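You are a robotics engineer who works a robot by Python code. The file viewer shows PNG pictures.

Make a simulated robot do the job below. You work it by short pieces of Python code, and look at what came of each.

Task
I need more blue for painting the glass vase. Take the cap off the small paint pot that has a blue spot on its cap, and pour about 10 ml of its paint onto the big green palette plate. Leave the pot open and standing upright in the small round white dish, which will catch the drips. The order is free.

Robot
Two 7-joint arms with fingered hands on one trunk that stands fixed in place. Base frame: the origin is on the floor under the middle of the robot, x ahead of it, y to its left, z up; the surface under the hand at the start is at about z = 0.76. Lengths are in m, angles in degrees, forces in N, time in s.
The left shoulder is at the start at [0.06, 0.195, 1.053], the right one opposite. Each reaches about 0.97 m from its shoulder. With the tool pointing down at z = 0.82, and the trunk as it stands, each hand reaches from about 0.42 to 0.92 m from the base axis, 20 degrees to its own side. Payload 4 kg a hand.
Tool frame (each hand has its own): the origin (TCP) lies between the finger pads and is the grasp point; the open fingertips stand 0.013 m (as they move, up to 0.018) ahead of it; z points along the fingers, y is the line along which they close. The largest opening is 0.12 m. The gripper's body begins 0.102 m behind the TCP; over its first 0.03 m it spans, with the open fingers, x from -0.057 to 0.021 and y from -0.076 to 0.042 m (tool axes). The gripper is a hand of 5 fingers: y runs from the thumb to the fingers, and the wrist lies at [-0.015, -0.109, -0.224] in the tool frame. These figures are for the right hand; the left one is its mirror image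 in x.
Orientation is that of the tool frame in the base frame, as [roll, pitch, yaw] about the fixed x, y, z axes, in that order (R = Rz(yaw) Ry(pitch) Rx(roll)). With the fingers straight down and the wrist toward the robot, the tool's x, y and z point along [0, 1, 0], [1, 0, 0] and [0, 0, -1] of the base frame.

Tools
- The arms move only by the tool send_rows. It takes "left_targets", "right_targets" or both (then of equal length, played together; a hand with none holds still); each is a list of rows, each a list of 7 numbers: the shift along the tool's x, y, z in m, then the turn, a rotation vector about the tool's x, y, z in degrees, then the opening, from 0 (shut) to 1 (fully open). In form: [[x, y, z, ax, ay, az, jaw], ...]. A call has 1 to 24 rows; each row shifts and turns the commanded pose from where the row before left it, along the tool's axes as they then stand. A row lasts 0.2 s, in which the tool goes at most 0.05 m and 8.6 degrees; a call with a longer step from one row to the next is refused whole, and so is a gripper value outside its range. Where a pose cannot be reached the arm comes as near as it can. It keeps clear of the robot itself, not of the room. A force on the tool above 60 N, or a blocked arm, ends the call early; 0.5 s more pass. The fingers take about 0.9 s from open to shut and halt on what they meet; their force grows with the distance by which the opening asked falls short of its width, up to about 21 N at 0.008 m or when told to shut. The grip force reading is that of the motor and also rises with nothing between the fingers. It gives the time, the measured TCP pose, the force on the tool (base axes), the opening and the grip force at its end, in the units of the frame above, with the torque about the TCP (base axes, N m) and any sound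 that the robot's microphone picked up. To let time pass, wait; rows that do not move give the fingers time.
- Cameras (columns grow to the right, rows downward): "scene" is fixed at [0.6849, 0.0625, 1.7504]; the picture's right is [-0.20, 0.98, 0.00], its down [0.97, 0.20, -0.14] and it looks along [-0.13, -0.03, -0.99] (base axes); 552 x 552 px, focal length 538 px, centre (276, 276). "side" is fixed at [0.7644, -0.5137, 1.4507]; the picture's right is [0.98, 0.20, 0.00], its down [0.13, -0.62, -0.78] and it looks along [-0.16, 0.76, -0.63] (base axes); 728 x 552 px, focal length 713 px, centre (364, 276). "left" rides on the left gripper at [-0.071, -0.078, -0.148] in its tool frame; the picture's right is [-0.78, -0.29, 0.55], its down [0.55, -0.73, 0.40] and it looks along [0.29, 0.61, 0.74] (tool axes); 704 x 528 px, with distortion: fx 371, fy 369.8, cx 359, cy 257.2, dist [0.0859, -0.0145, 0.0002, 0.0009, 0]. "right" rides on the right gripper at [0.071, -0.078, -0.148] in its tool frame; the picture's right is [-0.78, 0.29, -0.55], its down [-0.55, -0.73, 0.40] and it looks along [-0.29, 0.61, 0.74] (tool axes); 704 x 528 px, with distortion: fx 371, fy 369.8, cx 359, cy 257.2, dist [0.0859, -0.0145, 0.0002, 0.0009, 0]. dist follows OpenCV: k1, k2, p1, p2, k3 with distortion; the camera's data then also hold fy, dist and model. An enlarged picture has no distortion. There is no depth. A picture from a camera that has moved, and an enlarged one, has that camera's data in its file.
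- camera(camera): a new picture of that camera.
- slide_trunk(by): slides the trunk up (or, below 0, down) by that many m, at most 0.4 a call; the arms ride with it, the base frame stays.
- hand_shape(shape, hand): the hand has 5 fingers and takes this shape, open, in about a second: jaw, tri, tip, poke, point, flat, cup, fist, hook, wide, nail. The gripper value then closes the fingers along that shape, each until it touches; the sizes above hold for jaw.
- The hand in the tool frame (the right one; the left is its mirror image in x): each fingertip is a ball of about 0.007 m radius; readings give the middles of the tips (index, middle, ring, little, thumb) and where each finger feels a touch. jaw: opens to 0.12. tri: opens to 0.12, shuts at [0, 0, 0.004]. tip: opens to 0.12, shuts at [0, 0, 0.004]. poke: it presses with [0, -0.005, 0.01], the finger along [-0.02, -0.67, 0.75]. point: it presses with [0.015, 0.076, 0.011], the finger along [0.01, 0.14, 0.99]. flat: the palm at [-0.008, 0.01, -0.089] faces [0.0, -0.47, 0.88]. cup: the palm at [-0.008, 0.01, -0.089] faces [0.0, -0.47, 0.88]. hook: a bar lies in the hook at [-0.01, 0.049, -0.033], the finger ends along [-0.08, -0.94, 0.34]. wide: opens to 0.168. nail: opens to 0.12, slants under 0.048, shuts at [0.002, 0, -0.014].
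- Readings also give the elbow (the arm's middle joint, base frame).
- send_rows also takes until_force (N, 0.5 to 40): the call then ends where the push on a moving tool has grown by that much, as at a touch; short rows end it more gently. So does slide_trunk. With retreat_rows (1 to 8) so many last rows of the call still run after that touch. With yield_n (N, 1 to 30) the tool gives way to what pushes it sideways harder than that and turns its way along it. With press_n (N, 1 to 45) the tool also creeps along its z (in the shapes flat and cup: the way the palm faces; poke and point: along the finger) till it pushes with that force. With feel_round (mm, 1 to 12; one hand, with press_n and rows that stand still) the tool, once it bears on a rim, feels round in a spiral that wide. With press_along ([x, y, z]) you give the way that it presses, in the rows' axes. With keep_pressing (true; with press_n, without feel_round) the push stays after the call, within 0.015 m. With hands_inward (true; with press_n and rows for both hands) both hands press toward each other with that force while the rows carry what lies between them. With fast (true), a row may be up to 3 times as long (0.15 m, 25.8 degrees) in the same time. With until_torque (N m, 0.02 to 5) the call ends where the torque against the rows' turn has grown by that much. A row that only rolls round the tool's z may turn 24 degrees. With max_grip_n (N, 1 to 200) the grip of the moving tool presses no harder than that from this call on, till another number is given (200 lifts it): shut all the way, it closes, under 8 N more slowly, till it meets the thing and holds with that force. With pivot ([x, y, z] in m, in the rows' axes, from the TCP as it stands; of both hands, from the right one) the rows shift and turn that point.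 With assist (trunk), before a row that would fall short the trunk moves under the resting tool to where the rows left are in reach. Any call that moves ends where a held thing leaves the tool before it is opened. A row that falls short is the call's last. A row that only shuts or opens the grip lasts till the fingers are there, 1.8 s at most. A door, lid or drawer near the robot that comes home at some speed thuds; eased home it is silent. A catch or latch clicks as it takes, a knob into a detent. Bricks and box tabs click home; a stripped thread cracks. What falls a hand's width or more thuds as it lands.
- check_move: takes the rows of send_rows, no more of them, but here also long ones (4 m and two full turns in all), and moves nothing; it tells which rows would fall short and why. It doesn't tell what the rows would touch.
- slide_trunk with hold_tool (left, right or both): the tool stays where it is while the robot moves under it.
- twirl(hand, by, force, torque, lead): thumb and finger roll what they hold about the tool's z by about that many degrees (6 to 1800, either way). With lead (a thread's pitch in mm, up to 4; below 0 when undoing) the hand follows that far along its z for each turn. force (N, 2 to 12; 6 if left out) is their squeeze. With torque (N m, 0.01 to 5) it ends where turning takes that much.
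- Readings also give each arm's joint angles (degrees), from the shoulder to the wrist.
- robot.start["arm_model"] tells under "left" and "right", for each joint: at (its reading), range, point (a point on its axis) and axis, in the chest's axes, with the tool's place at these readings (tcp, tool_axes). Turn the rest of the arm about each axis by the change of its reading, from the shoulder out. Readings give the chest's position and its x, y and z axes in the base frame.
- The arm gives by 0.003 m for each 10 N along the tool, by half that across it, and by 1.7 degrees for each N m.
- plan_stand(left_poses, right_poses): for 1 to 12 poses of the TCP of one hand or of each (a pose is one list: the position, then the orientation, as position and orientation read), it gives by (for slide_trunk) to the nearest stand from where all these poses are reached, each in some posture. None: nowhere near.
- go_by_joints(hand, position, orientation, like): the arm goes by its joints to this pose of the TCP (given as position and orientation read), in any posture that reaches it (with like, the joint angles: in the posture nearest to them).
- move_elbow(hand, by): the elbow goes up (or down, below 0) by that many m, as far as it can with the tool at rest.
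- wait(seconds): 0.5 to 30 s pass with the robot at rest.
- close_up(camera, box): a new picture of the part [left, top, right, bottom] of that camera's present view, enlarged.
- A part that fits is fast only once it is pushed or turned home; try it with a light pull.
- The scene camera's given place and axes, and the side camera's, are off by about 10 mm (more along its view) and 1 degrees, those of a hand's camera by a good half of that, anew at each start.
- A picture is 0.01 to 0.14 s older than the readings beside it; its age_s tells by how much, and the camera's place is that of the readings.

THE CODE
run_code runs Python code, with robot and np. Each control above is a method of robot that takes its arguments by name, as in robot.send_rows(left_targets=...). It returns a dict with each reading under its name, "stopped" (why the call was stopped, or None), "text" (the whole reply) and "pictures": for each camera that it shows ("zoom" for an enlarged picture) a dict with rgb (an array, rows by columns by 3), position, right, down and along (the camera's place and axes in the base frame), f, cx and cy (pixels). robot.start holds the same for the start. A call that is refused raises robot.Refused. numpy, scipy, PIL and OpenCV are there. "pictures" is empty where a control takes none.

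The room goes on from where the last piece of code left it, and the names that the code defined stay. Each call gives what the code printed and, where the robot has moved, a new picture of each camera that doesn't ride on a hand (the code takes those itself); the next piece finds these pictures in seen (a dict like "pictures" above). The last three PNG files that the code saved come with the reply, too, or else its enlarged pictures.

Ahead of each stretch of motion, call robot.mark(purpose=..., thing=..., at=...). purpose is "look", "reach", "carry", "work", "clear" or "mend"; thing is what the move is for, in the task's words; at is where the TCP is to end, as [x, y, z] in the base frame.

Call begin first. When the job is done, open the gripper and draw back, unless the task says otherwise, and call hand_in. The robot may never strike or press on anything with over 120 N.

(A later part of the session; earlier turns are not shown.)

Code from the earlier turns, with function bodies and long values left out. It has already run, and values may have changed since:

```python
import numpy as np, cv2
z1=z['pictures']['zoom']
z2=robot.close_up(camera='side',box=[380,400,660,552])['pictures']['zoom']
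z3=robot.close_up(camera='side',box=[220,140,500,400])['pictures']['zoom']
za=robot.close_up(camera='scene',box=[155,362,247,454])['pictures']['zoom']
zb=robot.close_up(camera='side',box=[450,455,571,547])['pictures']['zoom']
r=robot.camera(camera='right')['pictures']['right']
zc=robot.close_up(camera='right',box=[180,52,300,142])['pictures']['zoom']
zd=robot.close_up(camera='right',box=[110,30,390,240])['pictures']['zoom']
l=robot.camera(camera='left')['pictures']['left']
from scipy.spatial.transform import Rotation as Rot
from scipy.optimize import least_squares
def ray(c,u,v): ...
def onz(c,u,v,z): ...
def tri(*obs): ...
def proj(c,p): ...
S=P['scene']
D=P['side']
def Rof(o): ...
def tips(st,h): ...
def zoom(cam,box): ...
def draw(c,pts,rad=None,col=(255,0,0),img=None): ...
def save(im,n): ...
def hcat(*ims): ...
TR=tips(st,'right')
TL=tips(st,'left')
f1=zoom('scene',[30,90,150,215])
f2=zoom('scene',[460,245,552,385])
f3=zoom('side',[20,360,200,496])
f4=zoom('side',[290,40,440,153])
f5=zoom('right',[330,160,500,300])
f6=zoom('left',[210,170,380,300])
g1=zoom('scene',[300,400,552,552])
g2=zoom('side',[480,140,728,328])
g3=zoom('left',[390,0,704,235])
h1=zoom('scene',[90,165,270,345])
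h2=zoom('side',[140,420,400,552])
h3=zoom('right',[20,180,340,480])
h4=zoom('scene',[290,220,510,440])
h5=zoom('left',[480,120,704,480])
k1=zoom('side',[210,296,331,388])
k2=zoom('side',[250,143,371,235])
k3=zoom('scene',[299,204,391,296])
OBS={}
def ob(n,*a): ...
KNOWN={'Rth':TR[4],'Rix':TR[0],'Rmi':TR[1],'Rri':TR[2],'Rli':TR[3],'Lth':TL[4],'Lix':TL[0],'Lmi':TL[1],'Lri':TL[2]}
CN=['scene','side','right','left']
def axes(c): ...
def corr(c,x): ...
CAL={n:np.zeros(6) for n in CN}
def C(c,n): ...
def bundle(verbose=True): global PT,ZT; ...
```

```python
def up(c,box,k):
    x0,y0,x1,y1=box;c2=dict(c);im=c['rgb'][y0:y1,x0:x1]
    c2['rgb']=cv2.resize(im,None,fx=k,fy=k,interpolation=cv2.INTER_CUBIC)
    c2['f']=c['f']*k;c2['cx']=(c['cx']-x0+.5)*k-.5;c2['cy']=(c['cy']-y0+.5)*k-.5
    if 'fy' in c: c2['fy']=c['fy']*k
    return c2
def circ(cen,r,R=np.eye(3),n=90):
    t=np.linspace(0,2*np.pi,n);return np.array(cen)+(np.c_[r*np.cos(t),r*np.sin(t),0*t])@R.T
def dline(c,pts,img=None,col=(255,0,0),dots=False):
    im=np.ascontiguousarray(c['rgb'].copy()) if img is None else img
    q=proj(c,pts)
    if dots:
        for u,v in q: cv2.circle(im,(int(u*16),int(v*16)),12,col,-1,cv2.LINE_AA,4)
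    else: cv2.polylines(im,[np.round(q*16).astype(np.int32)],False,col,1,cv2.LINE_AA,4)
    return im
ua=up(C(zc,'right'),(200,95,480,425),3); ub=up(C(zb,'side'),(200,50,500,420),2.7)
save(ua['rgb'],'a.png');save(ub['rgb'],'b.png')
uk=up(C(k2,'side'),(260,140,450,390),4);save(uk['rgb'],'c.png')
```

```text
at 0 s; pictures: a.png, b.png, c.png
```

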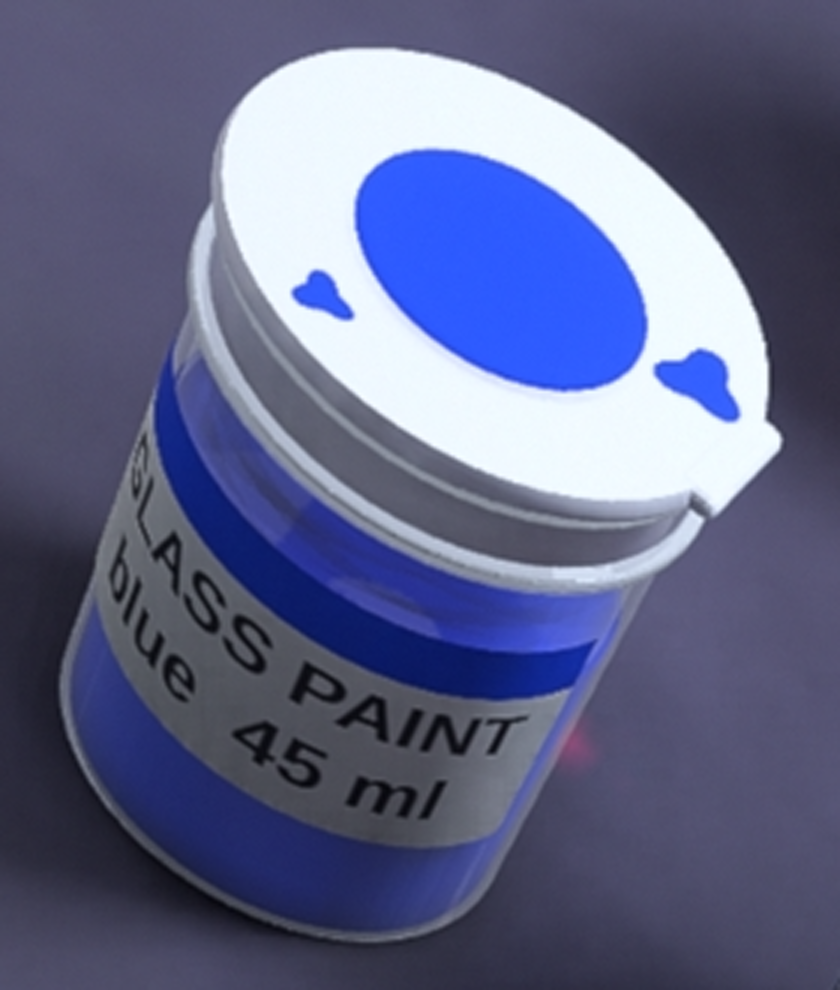

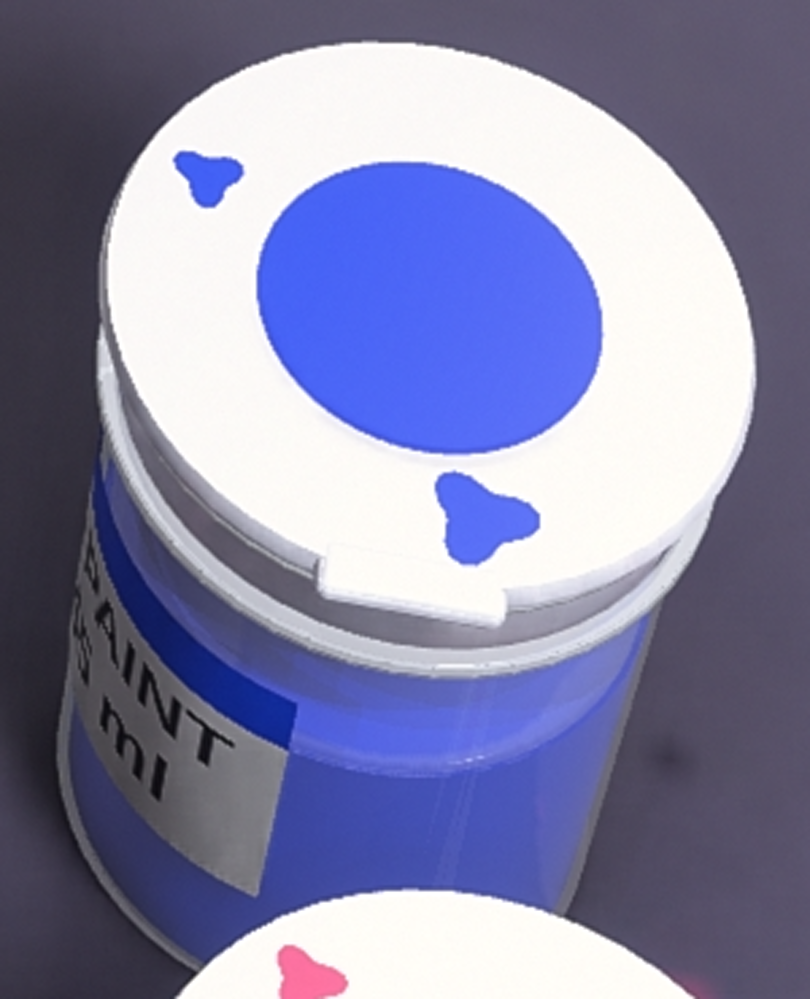

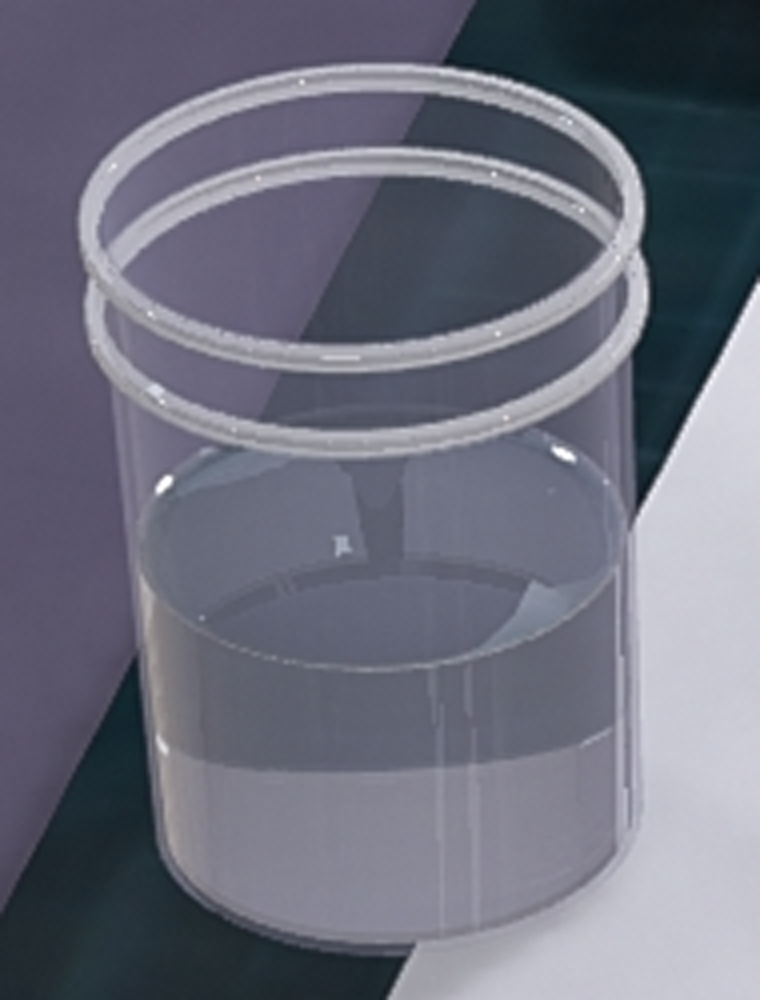

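```python
def fitcirc(obs,x0,fix={}):
    keys=['x','y','z','r'];free=[i for i,k in enumerate(keys) if k not in fix]
    def full(p):
        q=np.array(x0,float)
        for k,v in fix.items(): q[keys.index(k)]=v
        q[free]=p;return q
    def f(p):
        q=full(p);r=[]
        for c,pts in obs:
            for u,v in pts:
                w=onz(c,u,v,q[2]);r.append((np.hypot(*(w[:2]-q[:2]))-q[3])*1000)
        return r
    s=least_squares(f,np.array(x0,float)[free],x_scale=0.01);return full(s.x),np.round(np.std(s.fun),2)
cb=fitcirc([(ua,[(375,47),(500,75),(650,165),(740,270),(770,390),(222,170),(250,270),(350,395),(480,475),(600,500)]),(ub,[(385,41),(520,70),(650,155),(735,270),(755,380),(106,270),(150,135),(140,390),(240,505),(620,560),(700,500)])],[.82,-.045,.815,.021]);print('cap',cb)
fx={'x':cb[0][0],'y':cb[0][1]}
print('bead2',fitcirc([(ua,[(189,275),(230,400),(330,500),(450,570),(570,593),(660,570)]),(ub,[(97,380),(135,485),(220,585),(330,650),(460,676),(580,655),(670,590)])],[.82,-.045,.805,.021],fx))
print('bottom',fitcirc([(ua,[(61,700),(90,785),(180,875),(280,928),(370,942),(440,922)]),(ub,[(58,770),(85,865),(150,945)])],[.82,-.045,.761,.019],fx))
for rr in (.0175,.018,.0185):print('level',fitcirc([(ub,[(300,752),(360,769),(430,774),(500,765),(560,742),(605,705)])],[.82,-.045,.79,.018],dict(fx,r=rr)))
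print('level',fitcirc([(ub,[(300,752),(360,769),(430,774),(500,765),(560,742),(605,705)])],[.82,-.045,.79,.018],dict(fx)))
print('labeltop',fitcirc([(ub,[(297,702),(200,640),(140,570)]),(ua,[(596,640),(500,644),(400,622),(300,567),(220,480)])],[.82,-.045,.79,.019],fx))
print('labelbot',fitcirc([(ub,[(258,896),(170,840),(110,775)]),(ua,[(485,838),(400,846),(300,820),(200,755),(130,680)])],[.82,-.045,.77,.019],fx))
Z1,Z2,ZD=C(z1,'scene'),C(z2,'side'),C(zd,'right')
dish=fitcirc([(Z1,[(437,87),(377,147),(498,147),(437,208),(394,104),(480,190)]),(Z2,[(21,292),(112,216),(217,304),(180,240),(50,238)]),(ZD,[(45,180),(105,133),(180,153),(245,235),(230,195)])],[.735,0,.79,.042]);print('dish',dish)
print('dish floor',fitcirc([(Z1,[(394,160),(437,118),(480,160),(437,200)]),(Z2,[(65,325),(118,283),(172,328)]),(ZD,[(90,222),(125,199),(170,215),(193,252)])],[.735,0,.765,.028]))
ia=None;ib=None
for z_,r_ in [(cb[0][2],cb[0][3]),(0.7606,0.019),(0.8125,0.0205)]:
    ia=dline(ua,circ([fx['x'],fx['y'],z_],r_),ia,dots=True);ib=dline(ub,circ([fx['x'],fx['y'],z_],r_),ib,dots=True)
save(hcat(ia,ib),'a.png')
d1=zoom('side',[365,405,486,497]);d2=zoom('scene',[189,313,281,405]);d3=zoom('right',[110,72,228,160])
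save(hcat(d1['rgb'],d2['rgb']),'b.png');save(d3['rgb'],'c.png')
```

```text
cap (array([ 0.8201, -0.0451,  0.8147,  0.0205]), np.float64(0.22))
bead2 (array([ 0.8201, -0.0451,  0.8043,  0.0198]), np.float64(0.24))
bottom (array([ 0.8201, -0.0451,  0.7611,  0.0176]), np.float64(0.21))
level (array([ 0.8201, -0.0451,  0.7896,  0.0175]), np.float64(0.15))
level (array([ 0.8201, -0.0451,  0.7904,  0.018 ]), np.float64(0.05))
level (array([ 0.8201, -0.0451,  0.7913,  0.0185]), np.float64(0.11))
level (array([ 0.8201, -0.0451,  0.7906,  0.0181]), np.float64(0.05))
labeltop (array([ 0.8201, -0.0451,  0.7966,  0.0187]), np.float64(0.21))
labelbot (array([ 0.8201, -0.0451,  0.7734,  0.0181]), np.float64(0.13))
dish (array([ 0.7285, -0.0081,  0.7895,  0.0422]), np.float64(0.47))
dish floor (array([ 0.7343, -0.0078,  0.7554,  0.0283]), np.float64(3.81))
at 0 s; pictures: a.png, b.png, c.png
```

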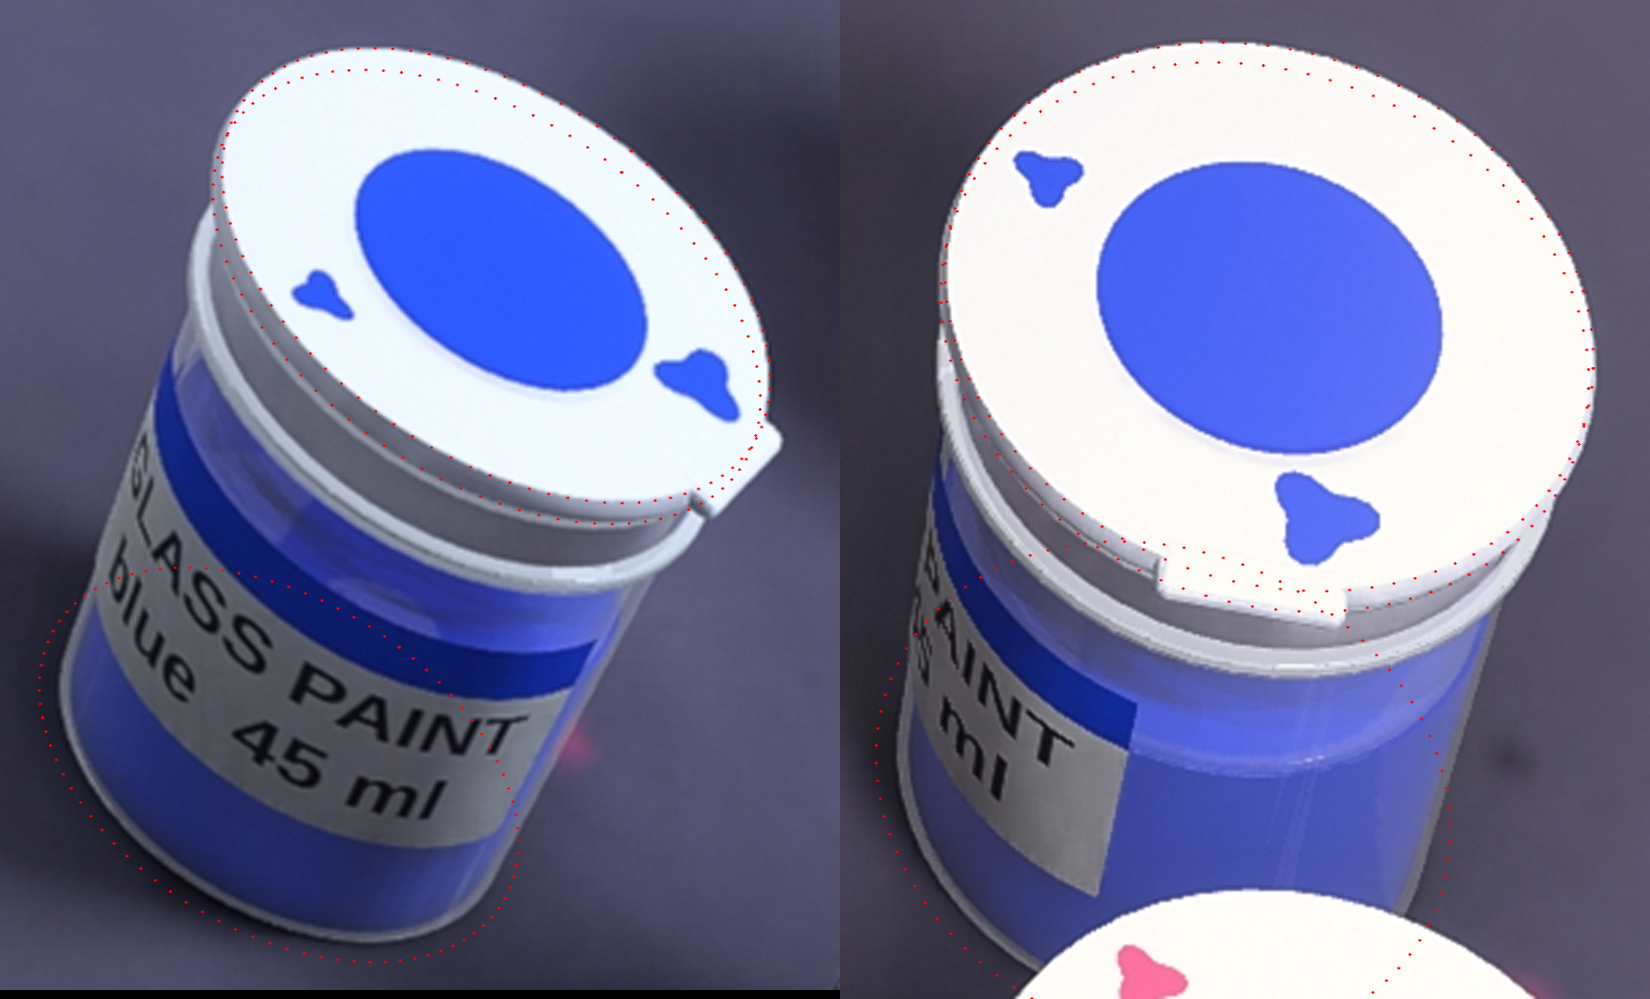

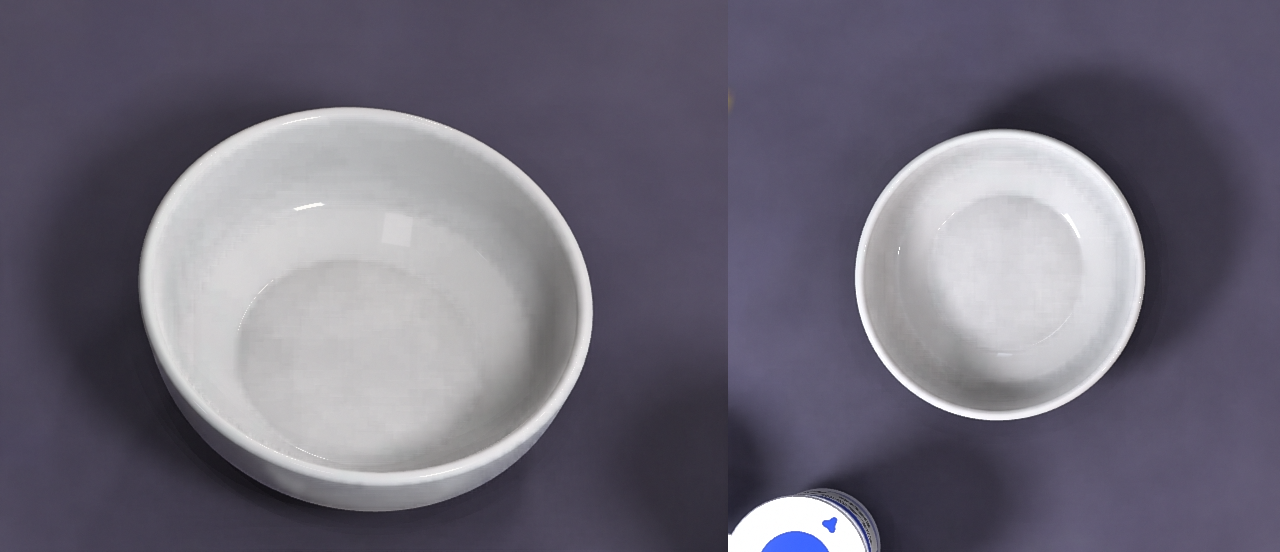

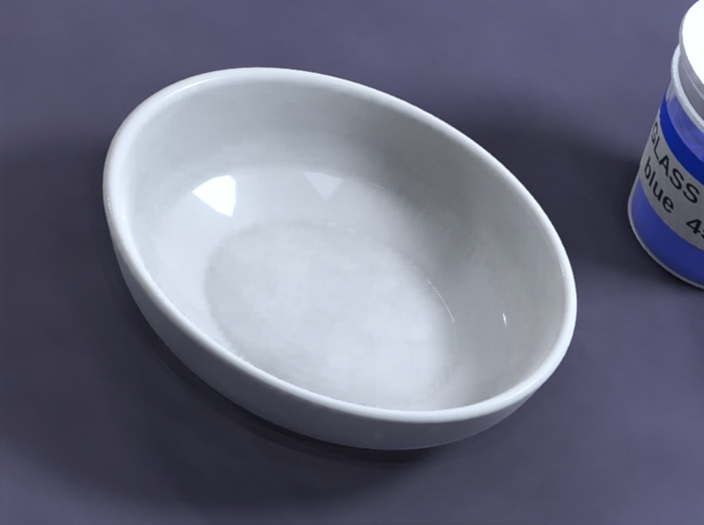

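```python
D1,D2,D3=C(d1,'side'),C(d2,'scene'),C(d3,'right')
dish=fitcirc([(D1,[(139,285),(345,107),(593,312),(220,140),(500,158)]),(D2,[(855-728,275),(1001-728,129),(1145-728,272),(998-728,420)]),(D3,[(103,180),(250,68),(420,106),(576,300),(540,208)])],[.735,0,.79,.042]);print('dish',dish)
dfl=fitcirc([(D1,[(236,352),(250,300),(275,280),(340,259),(430,280),(310,455)]),(D2,[(942-728,218),(1003-728,195),(1070-728,218),(1084-728,270),(1060-728,335),(1003-728,354)]),(D3,[(204,285),(230,236),(300,219),(430,282),(453,320)])],[.73,-.008,.765,.024]);print('floor',dfl)
H4,Z3,H5=C(h4,'scene'),C(z3,'side'),C(h5,'left')
for n,uv in dict(left=(124,300),right=(455,290),near=(285,126),far=(295,473),cen=(290,305)).items(): print('plate',n,onz(H4,*uv,0.785))
Sc,Dc,Lc,Rc=C(S,'scene'),C(D,'side'),C(l,'left'),C(r,'right')
print('vase top corner far-right',tri((Dc,428,179),(Lc,356,313)),tri((Dc,349,177),(Sc,502,302)),tri((Z3,507,85),(H5,722-552,286)),tri((Z3,341,77),(H4,530,205)))
print('pump tip',tri((Dc,645,368),(Sc,235,505)))
print('bottle base',onz(Rc,247,34,0.761),onz(Lc,520,20,.761))
print('wall',onz(Sc,35,537,.7606),onz(C(g2,'side'),562,25,.7606),onz(C(g2,'side'),696,550,.7606))
e1=zoom('right',[400,0,704,228]);e2=zoom('scene',[0,380,172,552]);e3=zoom('side',[560,340,728,552])
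save(e1['rgb'],'a.png');save(hcat(e2['rgb'],e3['rgb']),'b.png')
```

```text
dish (array([ 0.7285, -0.0081,  0.7903,  0.0423]), np.float64(0.39))
floor (array([ 0.7289, -0.0081,  0.7679,  0.0239]), np.float64(0.62))
plate left [0.6582 0.1665 0.785 ]
plate right [0.6036 0.3934 0.785 ]
plate near [0.5131 0.2557 0.785 ]
plate far [0.751  0.3053 0.785 ]
plate cen [0.6377 0.2815 0.785 ]
vase top corner far-right (array([0.6654, 0.4081, 0.8867]), [0.0026, 0.0026]) (array([0.5489, 0.3991, 0.8827]), [0.0002, 0.0002]) (array([0.6653, 0.4092, 0.8853]), [0.0013, 0.0013]) (array([0.5494, 0.3968, 0.8854]), [0.0001, 0.0001])
pump tip (array([0.9354, 0.048 , 0.9149]), [0.0035, 0.0035])
bottle base [0.9846 0.0155 0.761 ] [1.0001 0.0895 0.761 ]
wall [ 1.1016 -0.2845  0.7606] [1.0946 0.83   0.7606] [1.0964 0.3113 0.7606]
at 0 s; pictures: a.png, b.png
```

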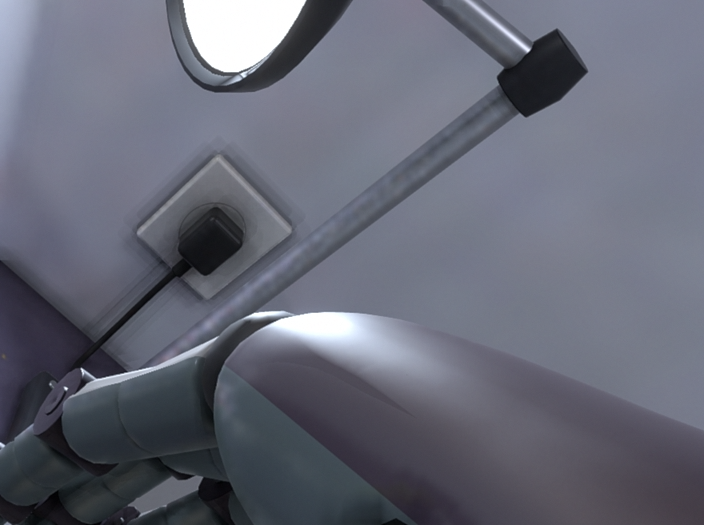

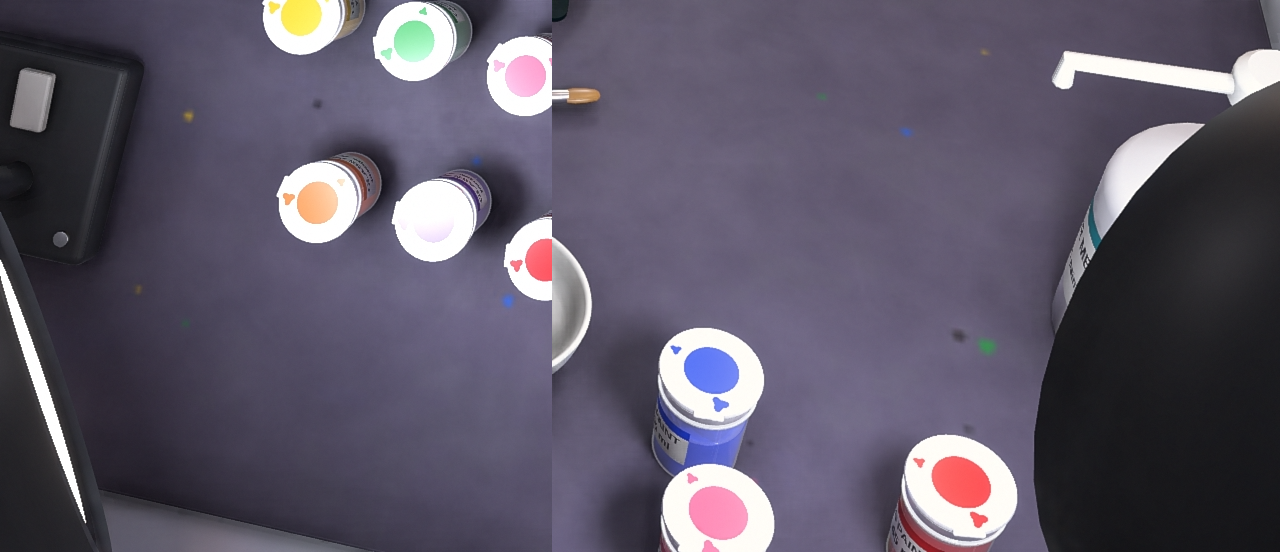

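```python
POT=np.array([0.8201,-0.0451,0.7606]);DISH=np.array([0.7287,-0.0081,0.7675])
robot.mark(purpose='reach',thing='small paint pot with the blue spot',at=[0.820,-0.043,0.797])
st=robot.hand_shape(shape='tri',hand='left');print(st['text'])
a=zoom('side',[270,10,460,153]);b=zoom('scene',[440,230,552,400]);c=robot.camera(camera='left')['pictures']['left']
save(draw(C(a,'side'),tips(st,'left'),.007),'a.png');save(draw(C(b,'scene'),tips(st,'left'),.007),'b.png');save(draw(C(c,'left'),tips(st,'left'),.007),'c.png')
```

```text
time: 0.9
left_position: [0.5773, 0.3537, 0.9935]
left_orientation: [-179.9, 0.1, 90.0]
left_contact_force: [0.0, 0.5, -0.3]
left_wrist_torque: [0.0, 0.01, -0.01]
left_finger_gap: 0.1201
left_gripper_force: 0.1
left_shape: tri
left_fingertips: [[-0.0093, 0.0668, 0.0053], [0.0088, 0.0669, 0.0052], [0.0235, -0.0113, -0.0594], [0.0393, -0.0123, -0.0675], [-0.0002, -0.0665, 0.001]]
left_joint angles: [3.4, 7.3, -4.2, 115.5, -32.7, 20.2, 13.1]
left_elbow: [0.1429, 0.3195, 1.3729]
right_position: [0.4779, -0.2124, 1.0274]
right_orientation: [-179.8, -0.1, 89.9]
right_contact_force: [0.1, 0.0, 0.1]
right_wrist_torque: [-0.02, 0.01, 0.01]
right_finger_gap: 0.1197
right_gripper_force: 0.1
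right_shape: jaw
right_fingertips: [[0.0064, 0.0673, 0.0056], [-0.0108, 0.0671, 0.0045], [-0.0281, 0.068, 0.0004], [-0.0434, 0.0683, -0.0185], [-0.0005, -0.0672, 0.002]]
right_joint angles: [5.1, -10.0, 17.4, 139.2, -54.3, 25.8, 51.0]
right_elbow: [0.0366, -0.3038, 1.3883]
trunk travel left (down, up): [-0.475, 0.115]
chest position: [0.0012, -0.0001, 1.0523]
chest axes: [[1.0, 0.0, -0.0012], [0.0, 1.0, -0.0003], [0.0012, 0.0003, 1.0]]
at 1 s; pictures: scene, side, a.png, b.png, c.png
```

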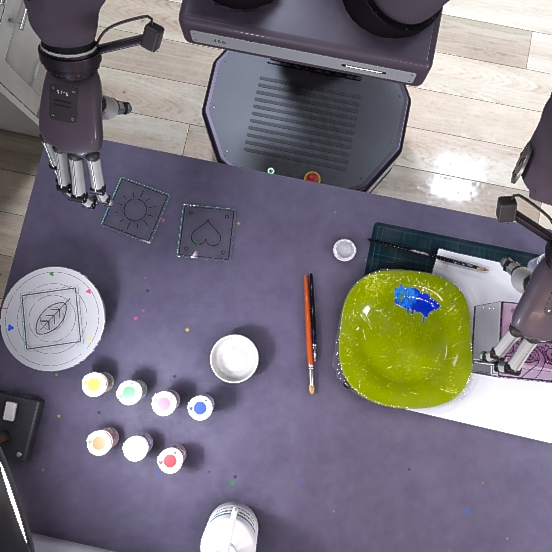

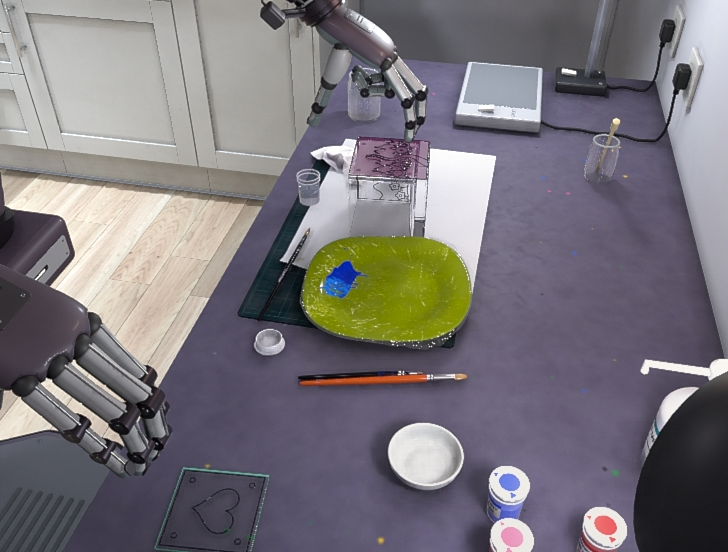

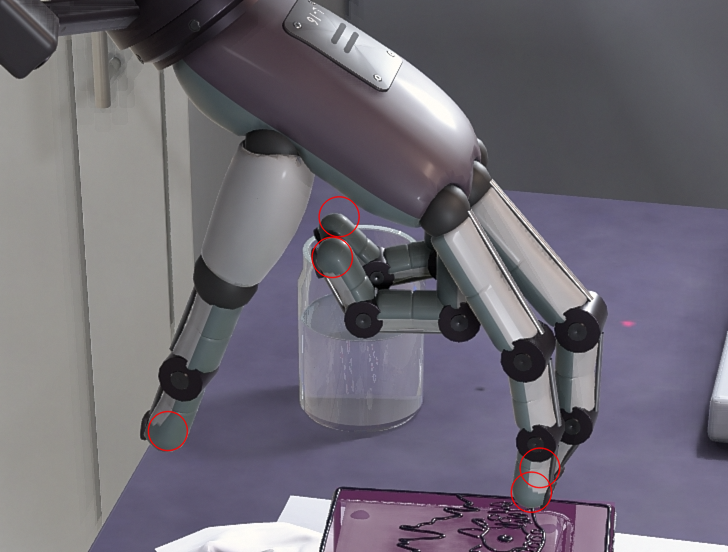

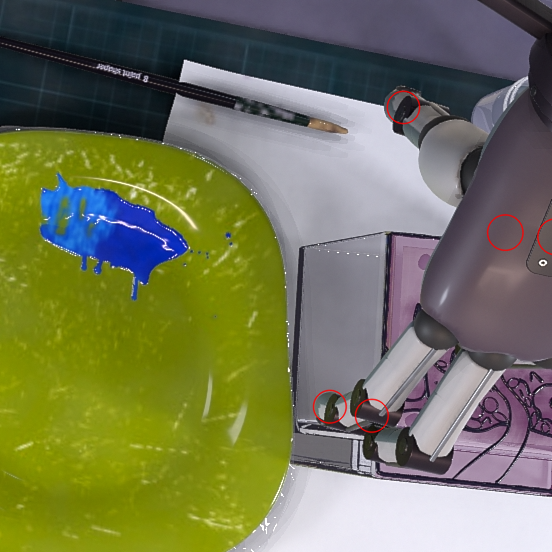

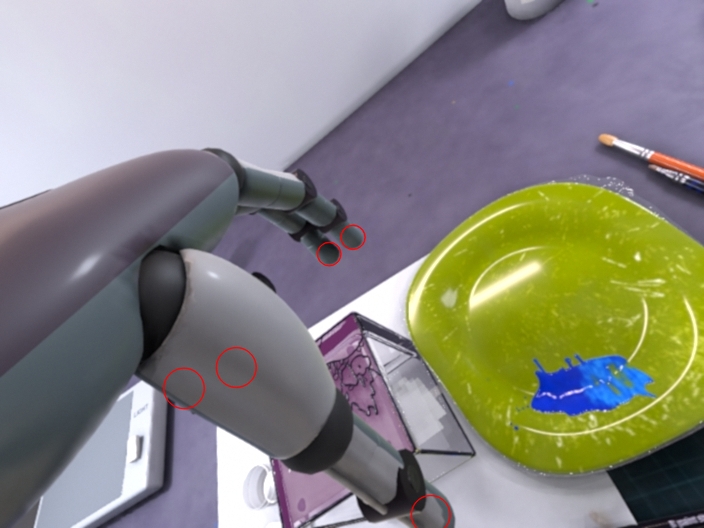

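```python
A_=C(a,'side');pl=np.array(st['left_position']);Rl=Rof(st['left_orientation'])
def ontool(c,u,v,x):
    o,d=ray(c,u,v);o=Rl.T@(o-pl);d=Rl.T@d;return o+d*(x-o[0])/d[0]
for n,(u,v,x) in dict(iMCP=(445,208,-.012),iPIP=(523,360,-.018),iDIP=(537,443,-.017),itip=(531,491,-.0093),mMCP=(478,178,.008),mPIP=(579,330,0.0),mDIP=(573,426,.001),tCMC=(270,145,-.006),tMCP=(222,285,-.003),tIP=(180,378,-.008),ttip=(167,431,0),rDIP=(363,320,.016),rPIP=(458,324,.017),lDIP=(378,273,.032),palm_a=(415,225,-.02),palm_b=(320,175,-.02),palm_c=(190,90,-.02),back_a=(470,130,-.01),back_b=(400,55,-.005),fl=(150,30,-.02)).items(): print(n,ontool(A_,u,v,x))
B_=C(b,'scene')
def t2(*o): p,e=tri(*o);return Rl.T@(p-pl),e
print('iMCP',t2((A_,445,208),(B_,433,329)),'mMCP',t2((A_,478,178),(B_,488,357)))
print('cam',t2((Dc,273,15),(Sc,506,210)))
q1=zoom('scene',[20,0,190,170]);q2=zoom('side',[230,0,400,128]);q3=zoom('scene',[440,90,552,290])
save(hcat(q1['rgb'],q2['rgb'],q3['rgb']),'a.png')
```

```text
iMCP [-0.012   0.0345 -0.0955]
iPIP [-0.018   0.0632 -0.0478]
iDIP [-0.017   0.0692 -0.0175]
itip [-0.0093  0.0668  0.005 ]
mMCP [ 0.008   0.0418 -0.0984]
mPIP [ 0.      0.0792 -0.052 ]
mDIP [ 0.001   0.0789 -0.016 ]
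tCMC [-0.006  -0.0254 -0.1092]
tMCP [-0.003  -0.0439 -0.0575]
tIP [-0.008  -0.0588 -0.0239]
ttip [ 0.     -0.0667  0.0013]
rDIP [ 0.016   0.0014 -0.0407]
rPIP [ 0.017   0.0349 -0.042 ]
lDIP [ 0.032   0.0034 -0.0512]
palm_a [-0.02    0.0261 -0.0923]
palm_b [-0.02   -0.0055 -0.1063]
palm_c [-0.02   -0.0481 -0.1307]
back_a [-0.01    0.0416 -0.1213]
back_b [-0.005   0.0175 -0.1418]
fl [-0.02   -0.0605 -0.1489]
iMCP (array([-0.0142,  0.0356, -0.0965]), [0.0007, 0.0007]) mMCP (array([ 0.0061,  0.0423, -0.0991]), [0.0003, 0.0003])
cam (array([-0.075 , -0.0867, -0.1681]), [0.0007, 0.0007])
at 1 s; pictures: a.png
```

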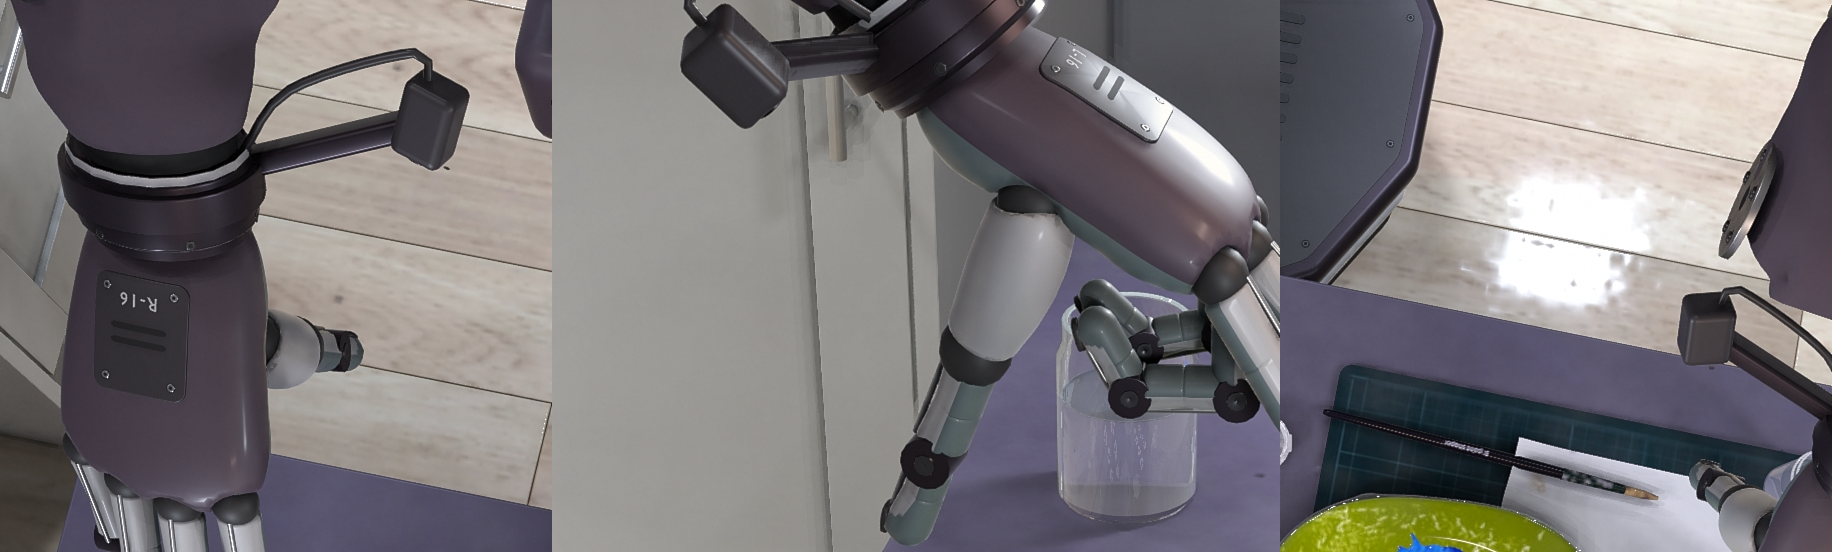

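```python
def rot2(p,c,a):
    d=np.array(p[1:])-c[1:];ca,sa=np.cos(a),np.sin(a);return np.array([p[0],c[1]+ca*d[0]-sa*d[1],c[2]+sa*d[0]+ca*d[1]])
def handcaps(h,g,shape='tri'):
    caps=[]
    def chain(name,pts,rad,ytip=None):
        pts=[np.array(p,float) for p in pts]
        if ytip is not None:
            c=pts[0];d=pts[-1][1:]-c[1:];L=np.linalg.norm(d);a=np.arcsin(d[0]/L)-np.arcsin((ytip-c[1])/L)
            pts=[c]+[rot2(p,c,a) for p in pts[1:]];dz=pts[-1][2]-0.007
            for i in range(1,len(pts)): pts[i][2]-=dz*i/(len(pts)-1)
        for i in range(len(pts)-1): caps.append((name,pts[i],pts[i+1],rad[i],rad[i+1]))
    y=g/2+.007
    chain('index',[[-.014,.035,-.096],[-.012,.063,-.048],[-.010,.069,-.0175],[-.009 if shape=='tri' else 0,.067,.005]],[.011,.0105,.009,.007],y)
    if shape=='tri': chain('middle',[[.006,.042,-.099],[.008,.079,-.052],[.009,.079,-.016],[.009,.067,.005]],[.011,.0105,.009,.007],y)
    else: chain('middle',[[.006,.042,-.099],[.007,.038,-.04],[.007,.001,-.04],[.007,-.011,-.059]],[.011,.0105,.009,.007])
    chain('thumb',[[-.006,-.025,-.109],[-.003,-.044,-.0575],[-.001,-.059,-.024],[0,-.067,.001]],[.016,.012,.009,.007],-y)
    chain('ring',[[.026,.038,-.099],[.025,.035,-.042],[.024,.001,-.041],[.0235,-.011,-.059]],[.011,.0105,.009,.007])
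    chain('little',[[.045,.03,-.103],[.042,.03,-.053],[.04,.003,-.051],[.039,-.012,-.0675]],[.011,.0105,.009,.007])
    for x in(-.005,.017,.039): chain('palm',[[x,.024,-.11],[x*.8+.003,-.035,-.15]],[.02,.025])
    chain('wrist',[[.015,-.055,-.157],[.015,-.075,-.18]],[.036,.038]);chain('wrist',[[.015,-.085,-.193],[.015,-.109,-.224]],[.042,.048])
    chain('cam',[[-.074,-.084,-.16],[-.077,-.089,-.172]],[.019,.019]);chain('cam',[[-.075,-.087,-.168],[-.015,-.07,-.17]],[.008,.008]);chain('cam',[[-.078,-.1,-.19],[-.03,-.085,-.19]],[.006,.006])
    Pn=[];Rn=[];Nn=[]
    for n,p,q,r0,r1 in caps:
        k=max(2,int(np.linalg.norm(q-p)/(0.5*min(r0,r1)))+1)
        for t in np.linspace(0,1,k): Pn.append(p+(q-p)*t);Rn.append(r0+(r1-r0)*t);Nn.append(n)
    Pn=np.array(Pn)
    if h=='right': Pn[:,0]*=-1
    return Pn,np.array(Rn),Nn
def world(H,p,R): return H[0]@R.T+p,H[1],H[2]
def clear(A,B):
    d=np.linalg.norm(A[0][:,None]-B[0][None],axis=2)-A[1][:,None]-B[1][None];i,j=np.unravel_index(d.argmin(),d.shape);return round(float(d[i,j]),4),A[2][i],B[2][j]
Rz=lambda a:Rot.from_euler('z',a,degrees=True).as_matrix()
Ry=lambda a:Rot.from_euler('y',a,degrees=True).as_matrix()
Rx=lambda a:Rot.from_euler('x',a,degrees=True).as_matrix()
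R0=np.array([[0,1,0],[1,0,0],[0,0,-1.]]).T
def RL(theta,yaw=0): return Rz(yaw)@R0@Ry(-(90-theta))
def RR(psi,tilt=0): return Rz(psi)@R0@Ry(tilt)
print(RL(45)[:,2],RR(0,30)[:,2])
HL=handcaps('left',.036)
for th in (30,35,40,45):
  for shape,tilts in(('tri',[0]),('tip',[0,20,40,55])):
    HR=handcaps('right',.046,shape)
    for tilt in tilts:
        Lw=world(HL,np.array([0,0,.036])-RL(th)@[0,0,.006],RL(th))
        res=[]
        for psi in range(-30,151,15):
            R=RR(psi,tilt);res.append(clear(Lw,world(HR,np.array([0,0,.0525])-R@[0,0,.007],R)))
        print(th,shape,tilt,[int(x[0]*1000) for x in res],max(res))
print(list(range(-30,151,15)))
```

```text
[ 0.     -0.7071 -0.7071] [ 0.     0.5   -0.866]
30 tri 0 [-9, -10, -11, -10, -12, -16, -11, -3, -3, -9, -12, -15, -13] (-0.003, 'index', 'middle')
30 tip 0 [-9, -5, -10, -10, -6, 0, 8, 6, -3, -8, -9, -10, -9] (0.0083, 'index', 'index')
30 tip 20 [-9, -5, -10, -10, -8, -2, 3, 2, -4, -5, -11, -10, -9] (0.003, 'index', 'index')
30 tip 40 [-9, -5, -10, -10, -9, -6, -2, -5, -11, -18, -19, -13, -28] (-0.0029, 'index', 'index')
30 tip 55 [-9, -5, -10, -11, -10, -9, -7, -7, -18, -19, -19, -18, -27] (-0.005, 'index', 'index')
35 tri 0 [-11, -11, -12, -11, -14, -17, -13, -5, -5, -11, -14, -18, -15] (-0.0052, 'thumb', 'index')
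35 tip 0 [-11, -6, -10, -11, -7, 0, 6, 4, -5, -11, -12, -12, -11] (0.0061, 'index', 'middle')
35 tip 20 [-11, -6, -10, -10, -9, -4, 0, -1, -9, -9, -18, -12, -11] (0.0003, 'index', 'index')
35 tip 40 [-11, -6, -10, -11, -10, -8, -6, -9, -13, -19, -17, -19, -23] (-0.0061, 'index', 'index')
35 tip 55 [-11, -6, -10, -11, -11, -11, -10, -11, -19, -16, -19, -23, -28] (-0.0065, 'thumb', 'thumb')
40 tri 0 [-13, -12, -20, -13, -15, -17, -17, -7, -6, -14, -18, -16, -15] (-0.0067, 'thumb', 'index')
40 tip 0 [-13, -8, -20, -13, -8, -2, 1, 0, -6, -14, -15, -14, -13] (0.0015, 'index', 'middle')
40 tip 20 [-13, -7, -11, -11, -10, -6, -2, -6, -14, -13, -18, -16, -16] (-0.0028, 'index', 'index')
40 tip 40 [-13, -7, -11, -11, -11, -10, -9, -13, -18, -17, -17, -21, -28] (-0.0079, 'thumb', 'thumb')
40 tip 55 [-13, -7, -11, -11, -13, -13, -13, -15, -18, -18, -17, -20, -28] (-0.0079, 'thumb', 'thumb')
45 tri 0 [-14, -13, -31, -14, -14, -16, -20, -7, -8, -16, -21, -14, -12] (-0.0075, 'index', 'middle')
45 tip 0 [-14, -9, -31, -14, -10, -5, -2, -5, -8, -16, -17, -15, -14] (-0.0027, 'index', 'middle')
45 tip 20 [-14, -9, -12, -13, -11, -9, -7, -10, -19, -16, -17, -22, -24] (-0.0073, 'index', 'middle')
45 tip 40 [-14, -9, -12, -12, -13, -12, -13, -17, -18, -18, -18, -25, -29] (-0.0092, 'thumb', 'thumb')
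45 tip 55 [-14, -9, -12, -12, -14, -15, -16, -18, -18, -18, -18, -27, -27] (-0.0092, 'thumb', 'thumb')
[-30, -15, 0, 15, 30, 45, 60, 75, 90, 105, 120, 135, 150]
at 1 s; pictures: none, as the robot has not moved
```

```python
t_=np.linspace(0,2*np.pi,120,endpoint=False)
def dishpts(c=(0,0,0)):
    Pp=[];
    for r_,h_ in((.0408,.0222),(.0385,.015),(.034,.007)): Pp.append(np.c_[r_*np.cos(t_),r_*np.sin(t_),0*t_+h_])
    Pp=np.vstack(Pp)+c;return Pp,np.full(len(Pp),.0016),['dish']*len(Pp)
DP=dishpts();HLo=handcaps('left',.045)
out=[]
for th in (20,25,30,35,40,45):
  for hh in (.028,.031,.034,.037):
    R=RL(th);p=np.array([0,0,hh])-R@[0,0,.007]
    Lw=world(HL,p,R);cd=clear(world(HLo,p,R),DP);tb=(Lw[0][:,2]-Lw[1]).min()
    best={}
    for shape,tilts in(('tri',[0]),('tip',[-20,-10,0,10])):
      HR=handcaps('right',.048,shape)
      best[shape]=max((clear(Lw,world(HR,np.array([0,0,.0525])-RR(psi,tilt)@[0,0,.007],RR(psi,tilt))),psi,tilt) for psi in range(45,100,5) for tilt in tilts)
    print(th,hh,'dish',cd[:2],'table',round(tb,3),best)
```

```text
20 0.028 dish (-0.0089, 'middle') table -0.001 {'tri': ((0.0054, 'index', 'middle'), 80, 0), 'tip': ((0.0148, 'thumb', 'index'), 80, 10)}
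20 0.031 dish (-0.0065, 'middle') table 0.002 {'tri': ((0.0046, 'index', 'middle'), 80, 0), 'tip': ((0.014, 'index', 'index'), 75, 10)}
20 0.034 dish (-0.0036, 'middle') table 0.005 {'tri': ((0.0042, 'index', 'middle'), 80, 0), 'tip': ((0.0139, 'index', 'index'), 75, 10)}
20 0.037 dish (-0.0006, 'middle') table 0.008 {'tri': ((0.0038, 'index', 'middle'), 80, 0), 'tip': ((0.0138, 'thumb', 'index'), 75, 10)}
25 0.028 dish (-0.0084, 'middle') table 0.005 {'tri': ((0.0038, 'index', 'middle'), 80, 0), 'tip': ((0.0143, 'index', 'index'), 75, 10)}
25 0.031 dish (-0.0056, 'middle') table 0.008 {'tri': ((0.0032, 'index', 'middle'), 80, 0), 'tip': ((0.0136, 'thumb', 'index'), 75, 10)}
25 0.034 dish (-0.0027, 'middle') table 0.011 {'tri': ((0.0029, 'index', 'middle'), 80, 0), 'tip': ((0.0125, 'thumb', 'index'), 75, 10)}
25 0.037 dish (0.0003, 'middle') table 0.014 {'tri': ((0.0023, 'index', 'middle'), 80, 0), 'tip': ((0.0119, 'index', 'middle'), 70, 10)}
30 0.028 dish (-0.0075, 'middle') table 0.011 {'tri': ((0.002, 'index', 'middle'), 80, 0), 'tip': ((0.012, 'thumb', 'index'), 75, 10)}
30 0.031 dish (-0.0046, 'middle') table 0.014 {'tri': ((0.0015, 'index', 'middle'), 80, 0), 'tip': ((0.0117, 'index', 'middle'), 70, 10)}
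30 0.034 dish (-0.0017, 'middle') table 0.017 {'tri': ((0.001, 'index', 'middle'), 80, 0), 'tip': ((0.0101, 'index', 'index'), 65, 0)}
30 0.037 dish (0.0011, 'middle') table 0.02 {'tri': ((0.0006, 'index', 'middle'), 80, 0), 'tip': ((0.0107, 'index', 'middle'), 65, 0)}
35 0.028 dish (-0.0065, 'middle') table 0.014 {'tri': ((-0.0001, 'index', 'middle'), 80, 0), 'tip': ((0.0101, 'index', 'index'), 65, 0)}
35 0.031 dish (-0.0036, 'middle') table 0.017 {'tri': ((-0.0007, 'index', 'middle'), 80, 0), 'tip': ((0.0096, 'index', 'middle'), 65, 0)}
35 0.034 dish (-0.0009, 'middle') table 0.02 {'tri': ((-0.0013, 'index', 'middle'), 80, 0), 'tip': ((0.0086, 'index', 'index'), 60, -10)}
35 0.037 dish (0.0018, 'middle') table 0.023 {'tri': ((-0.0018, 'index', 'middle'), 80, 0), 'tip': ((0.0078, 'ring', 'index'), 60, -10)}
40 0.028 dish (-0.0056, 'middle') table 0.014 {'tri': ((-0.0025, 'thumb', 'index'), 85, 0), 'tip': ((0.0081, 'index', 'middle'), 60, -10)}
40 0.031 dish (-0.0028, 'middle') table 0.017 {'tri': ((-0.0028, 'thumb', 'index'), 85, 0), 'tip': ((0.0069, 'index', 'middle'), 60, -10)}
40 0.034 dish (-0.0002, 'middle') table 0.02 {'tri': ((-0.0032, 'thumb', 'index'), 85, 0), 'tip': ((0.0057, 'index', 'middle'), 60, -10)}
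40 0.037 dish (0.0026, 'middle') table 0.023 {'tri': ((-0.0027, 'index', 'middle'), 80, 0), 'tip': ((0.0039, 'ring', 'index'), 60, -10)}
45 0.028 dish (-0.0046, 'middle') table 0.015 {'tri': ((-0.0061, 'palm', 'middle'), 85, 0), 'tip': ((0.0038, 'index', 'middle'), 60, -10)}
45 0.031 dish (-0.0021, 'middle') table 0.018 {'tri': ((-0.0051, 'palm', 'middle'), 85, 0), 'tip': ((0.0029, 'index', 'middle'), 60, -10)}
45 0.034 dish (0.0006, 'middle') table 0.021 {'tri': ((-0.0049, 'index', 'ring'), 85, 0), 'tip': ((0.0019, 'ring', 'index'), 60, -10)}
45 0.037 dish (0.0034, 'middle') table 0.024 {'tri': ((-0.0062, 'index', 'ring'), 85, 0), 'tip': ((-0.0002, 'ring', 'index'), 60, -10)}
at 1 s; pictures: none, as the robot has not moved
```

```python
from scipy.spatial.transform import Slerp
def pose(st,h): return np.array(st[h+'_position'],float),Rof(st[h+'_orientation'])
def mkrows(p0,Ra,poses):
    rows=[];p,R=p0,Ra
    for q,Rq,j in poses:
        rows.append([float(x) for x in np.r_[R.T@(q-p),Rot.from_matrix(R.T@Rq).as_rotvec(degrees=True),j]]);p,R=q,Rq
    return rows
def ease(n,a=1.0):
    t=np.arange(1,n+1)/n;return (1-a)*t+a*(3*t*t-2*t**3)
def bez(P,t):
    P=[np.array(p,float) for p in P]
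    while len(P)>1: P=[(1-t)*u+t*v for u,v in zip(P[:-1],P[1:])]
    return P[0]
def path(ctrl,Ra,Rb,j0,j1,n,a=.7,rspan=(0,1),jspan=(0,1)):
    T=np.linspace(0,1,200);Q=np.array([bez(ctrl,t) for t in T]);s=np.r_[0,np.cumsum(np.linalg.norm(np.diff(Q,axis=0),axis=1))]
    sl=Slerp([0,1],Rot.from_matrix([Ra,Rb]));out=[]
    sp=lambda u,w:float(np.clip((u-w[0])/(w[1]-w[0]),0,1))
    for u in ease(n,a):
        t=np.interp(u,s/s[-1],T) if s[-1]>1e-9 else u
        out.append((bez(ctrl,t),sl(sp(u,rspan)).as_matrix(),j0+(j1-j0)*sp(u,jspan)))
    return out
def mx(rows): r=np.array(rows);return len(r),round(np.linalg.norm(r[:,:3],axis=1).max(),4),round(np.linalg.norm(r[:,3:6],axis=1).max(),2)
TH=35;YAW=25;HH=.034
RG=RL(TH,YAW);PG=POT+[0,0,HH]-RG@[0,0,.007]
print(PG)
print('dish',clear(world(handcaps('left',.06),PG,RG),dishpts(DISH)))
pl,Rl=pose(st,'left');pr,Rr=pose(st,'right')
for yw,U in((0,[.70,.10,.86]),(10,[.70,.08,.86]),(0,[.68,.06,.86]),(15,[.66,.08,.86])):
    U=np.array(U);RU=RL(TH,yw);PU=U-RU@[0,0,.007];RC=RR(yw+63);PC=U+[0,0,.0525-HH]-RC@[0,0,.007]
    Lr=mkrows(pl,Rl,[(PG-.06*RG[:,2],RG,.5),(PG,RG,.5),(PU,RU,.3),(PU,RU,.3),(PU,RU,.3)])
    Rr_=mkrows(pr,Rr,[(pr,Rr,1),(pr,Rr,1),(pr,Rr,.4),(PC+[0,-.03,.05],RC,.4),(PC,RC,.4)])
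    print(yw,U,robot.check_move(left_targets=Lr,right_targets=Rr_)['text'])
```

```text
[ 0.8177 -0.0399  0.7986]
dish (0.0135, 'little', 'dish')
0 [0.7  0.1  0.86] every row is in reach
left fingertips at the last pose, as now bent (base frame): [[0.766, 0.096, 0.869], [0.766, 0.107, 0.854], [0.688, 0.168, 0.879], [0.687, 0.184, 0.872], [0.632, 0.105, 0.864]]
right fingertips at the last pose, as now bent (base frame): [[0.722, 0.162, 0.882], [0.738, 0.155, 0.882], [0.753, 0.148, 0.887], [0.767, 0.142, 0.905], [0.667, 0.04, 0.885]]
10 [0.7  0.08 0.86] every row is in reach
left fingertips at the last pose, as now bent (base frame): [[0.766, 0.088, 0.869], [0.764, 0.098, 0.854], [0.677, 0.145, 0.879], [0.673, 0.16, 0.872], [0.632, 0.073, 0.864]]
right fingertips at the last pose, as now bent (base frame): [[0.711, 0.146, 0.882], [0.728, 0.141, 0.882], [0.744, 0.137, 0.887], [0.759, 0.133, 0.905], [0.678, 0.016, 0.885]]
0 [0.68 0.06 0.86] every row is in reach
left fingertips at the last pose, as now bent (base frame): [[0.746, 0.056, 0.869], [0.746, 0.067, 0.854], [0.668, 0.128, 0.879], [0.667, 0.144, 0.872], [0.612, 0.065, 0.864]]
right fingertips at the last pose, as now bent (base frame): [[0.703, 0.122, 0.882], [0.718, 0.115, 0.882], [0.733, 0.108, 0.887], [0.747, 0.102, 0.905], [0.647, 0.0, 0.885]]
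15 [0.66 0.08 0.86] every row is in reach
left fingertips at the last pose, as now bent (base frame): [[0.725, 0.094, 0.869], [0.722, 0.104, 0.854], [0.631, 0.143, 0.879], [0.626, 0.158, 0.872], [0.593, 0.067, 0.864]]
right fingertips at the last pose, as now bent (base frame): [[0.666, 0.147, 0.882], [0.682, 0.143, 0.882], [0.699, 0.141, 0.887], [0.714, 0.138, 0.905], [0.644, 0.014, 0.885]]
at 1 s; pictures: scene, side
```

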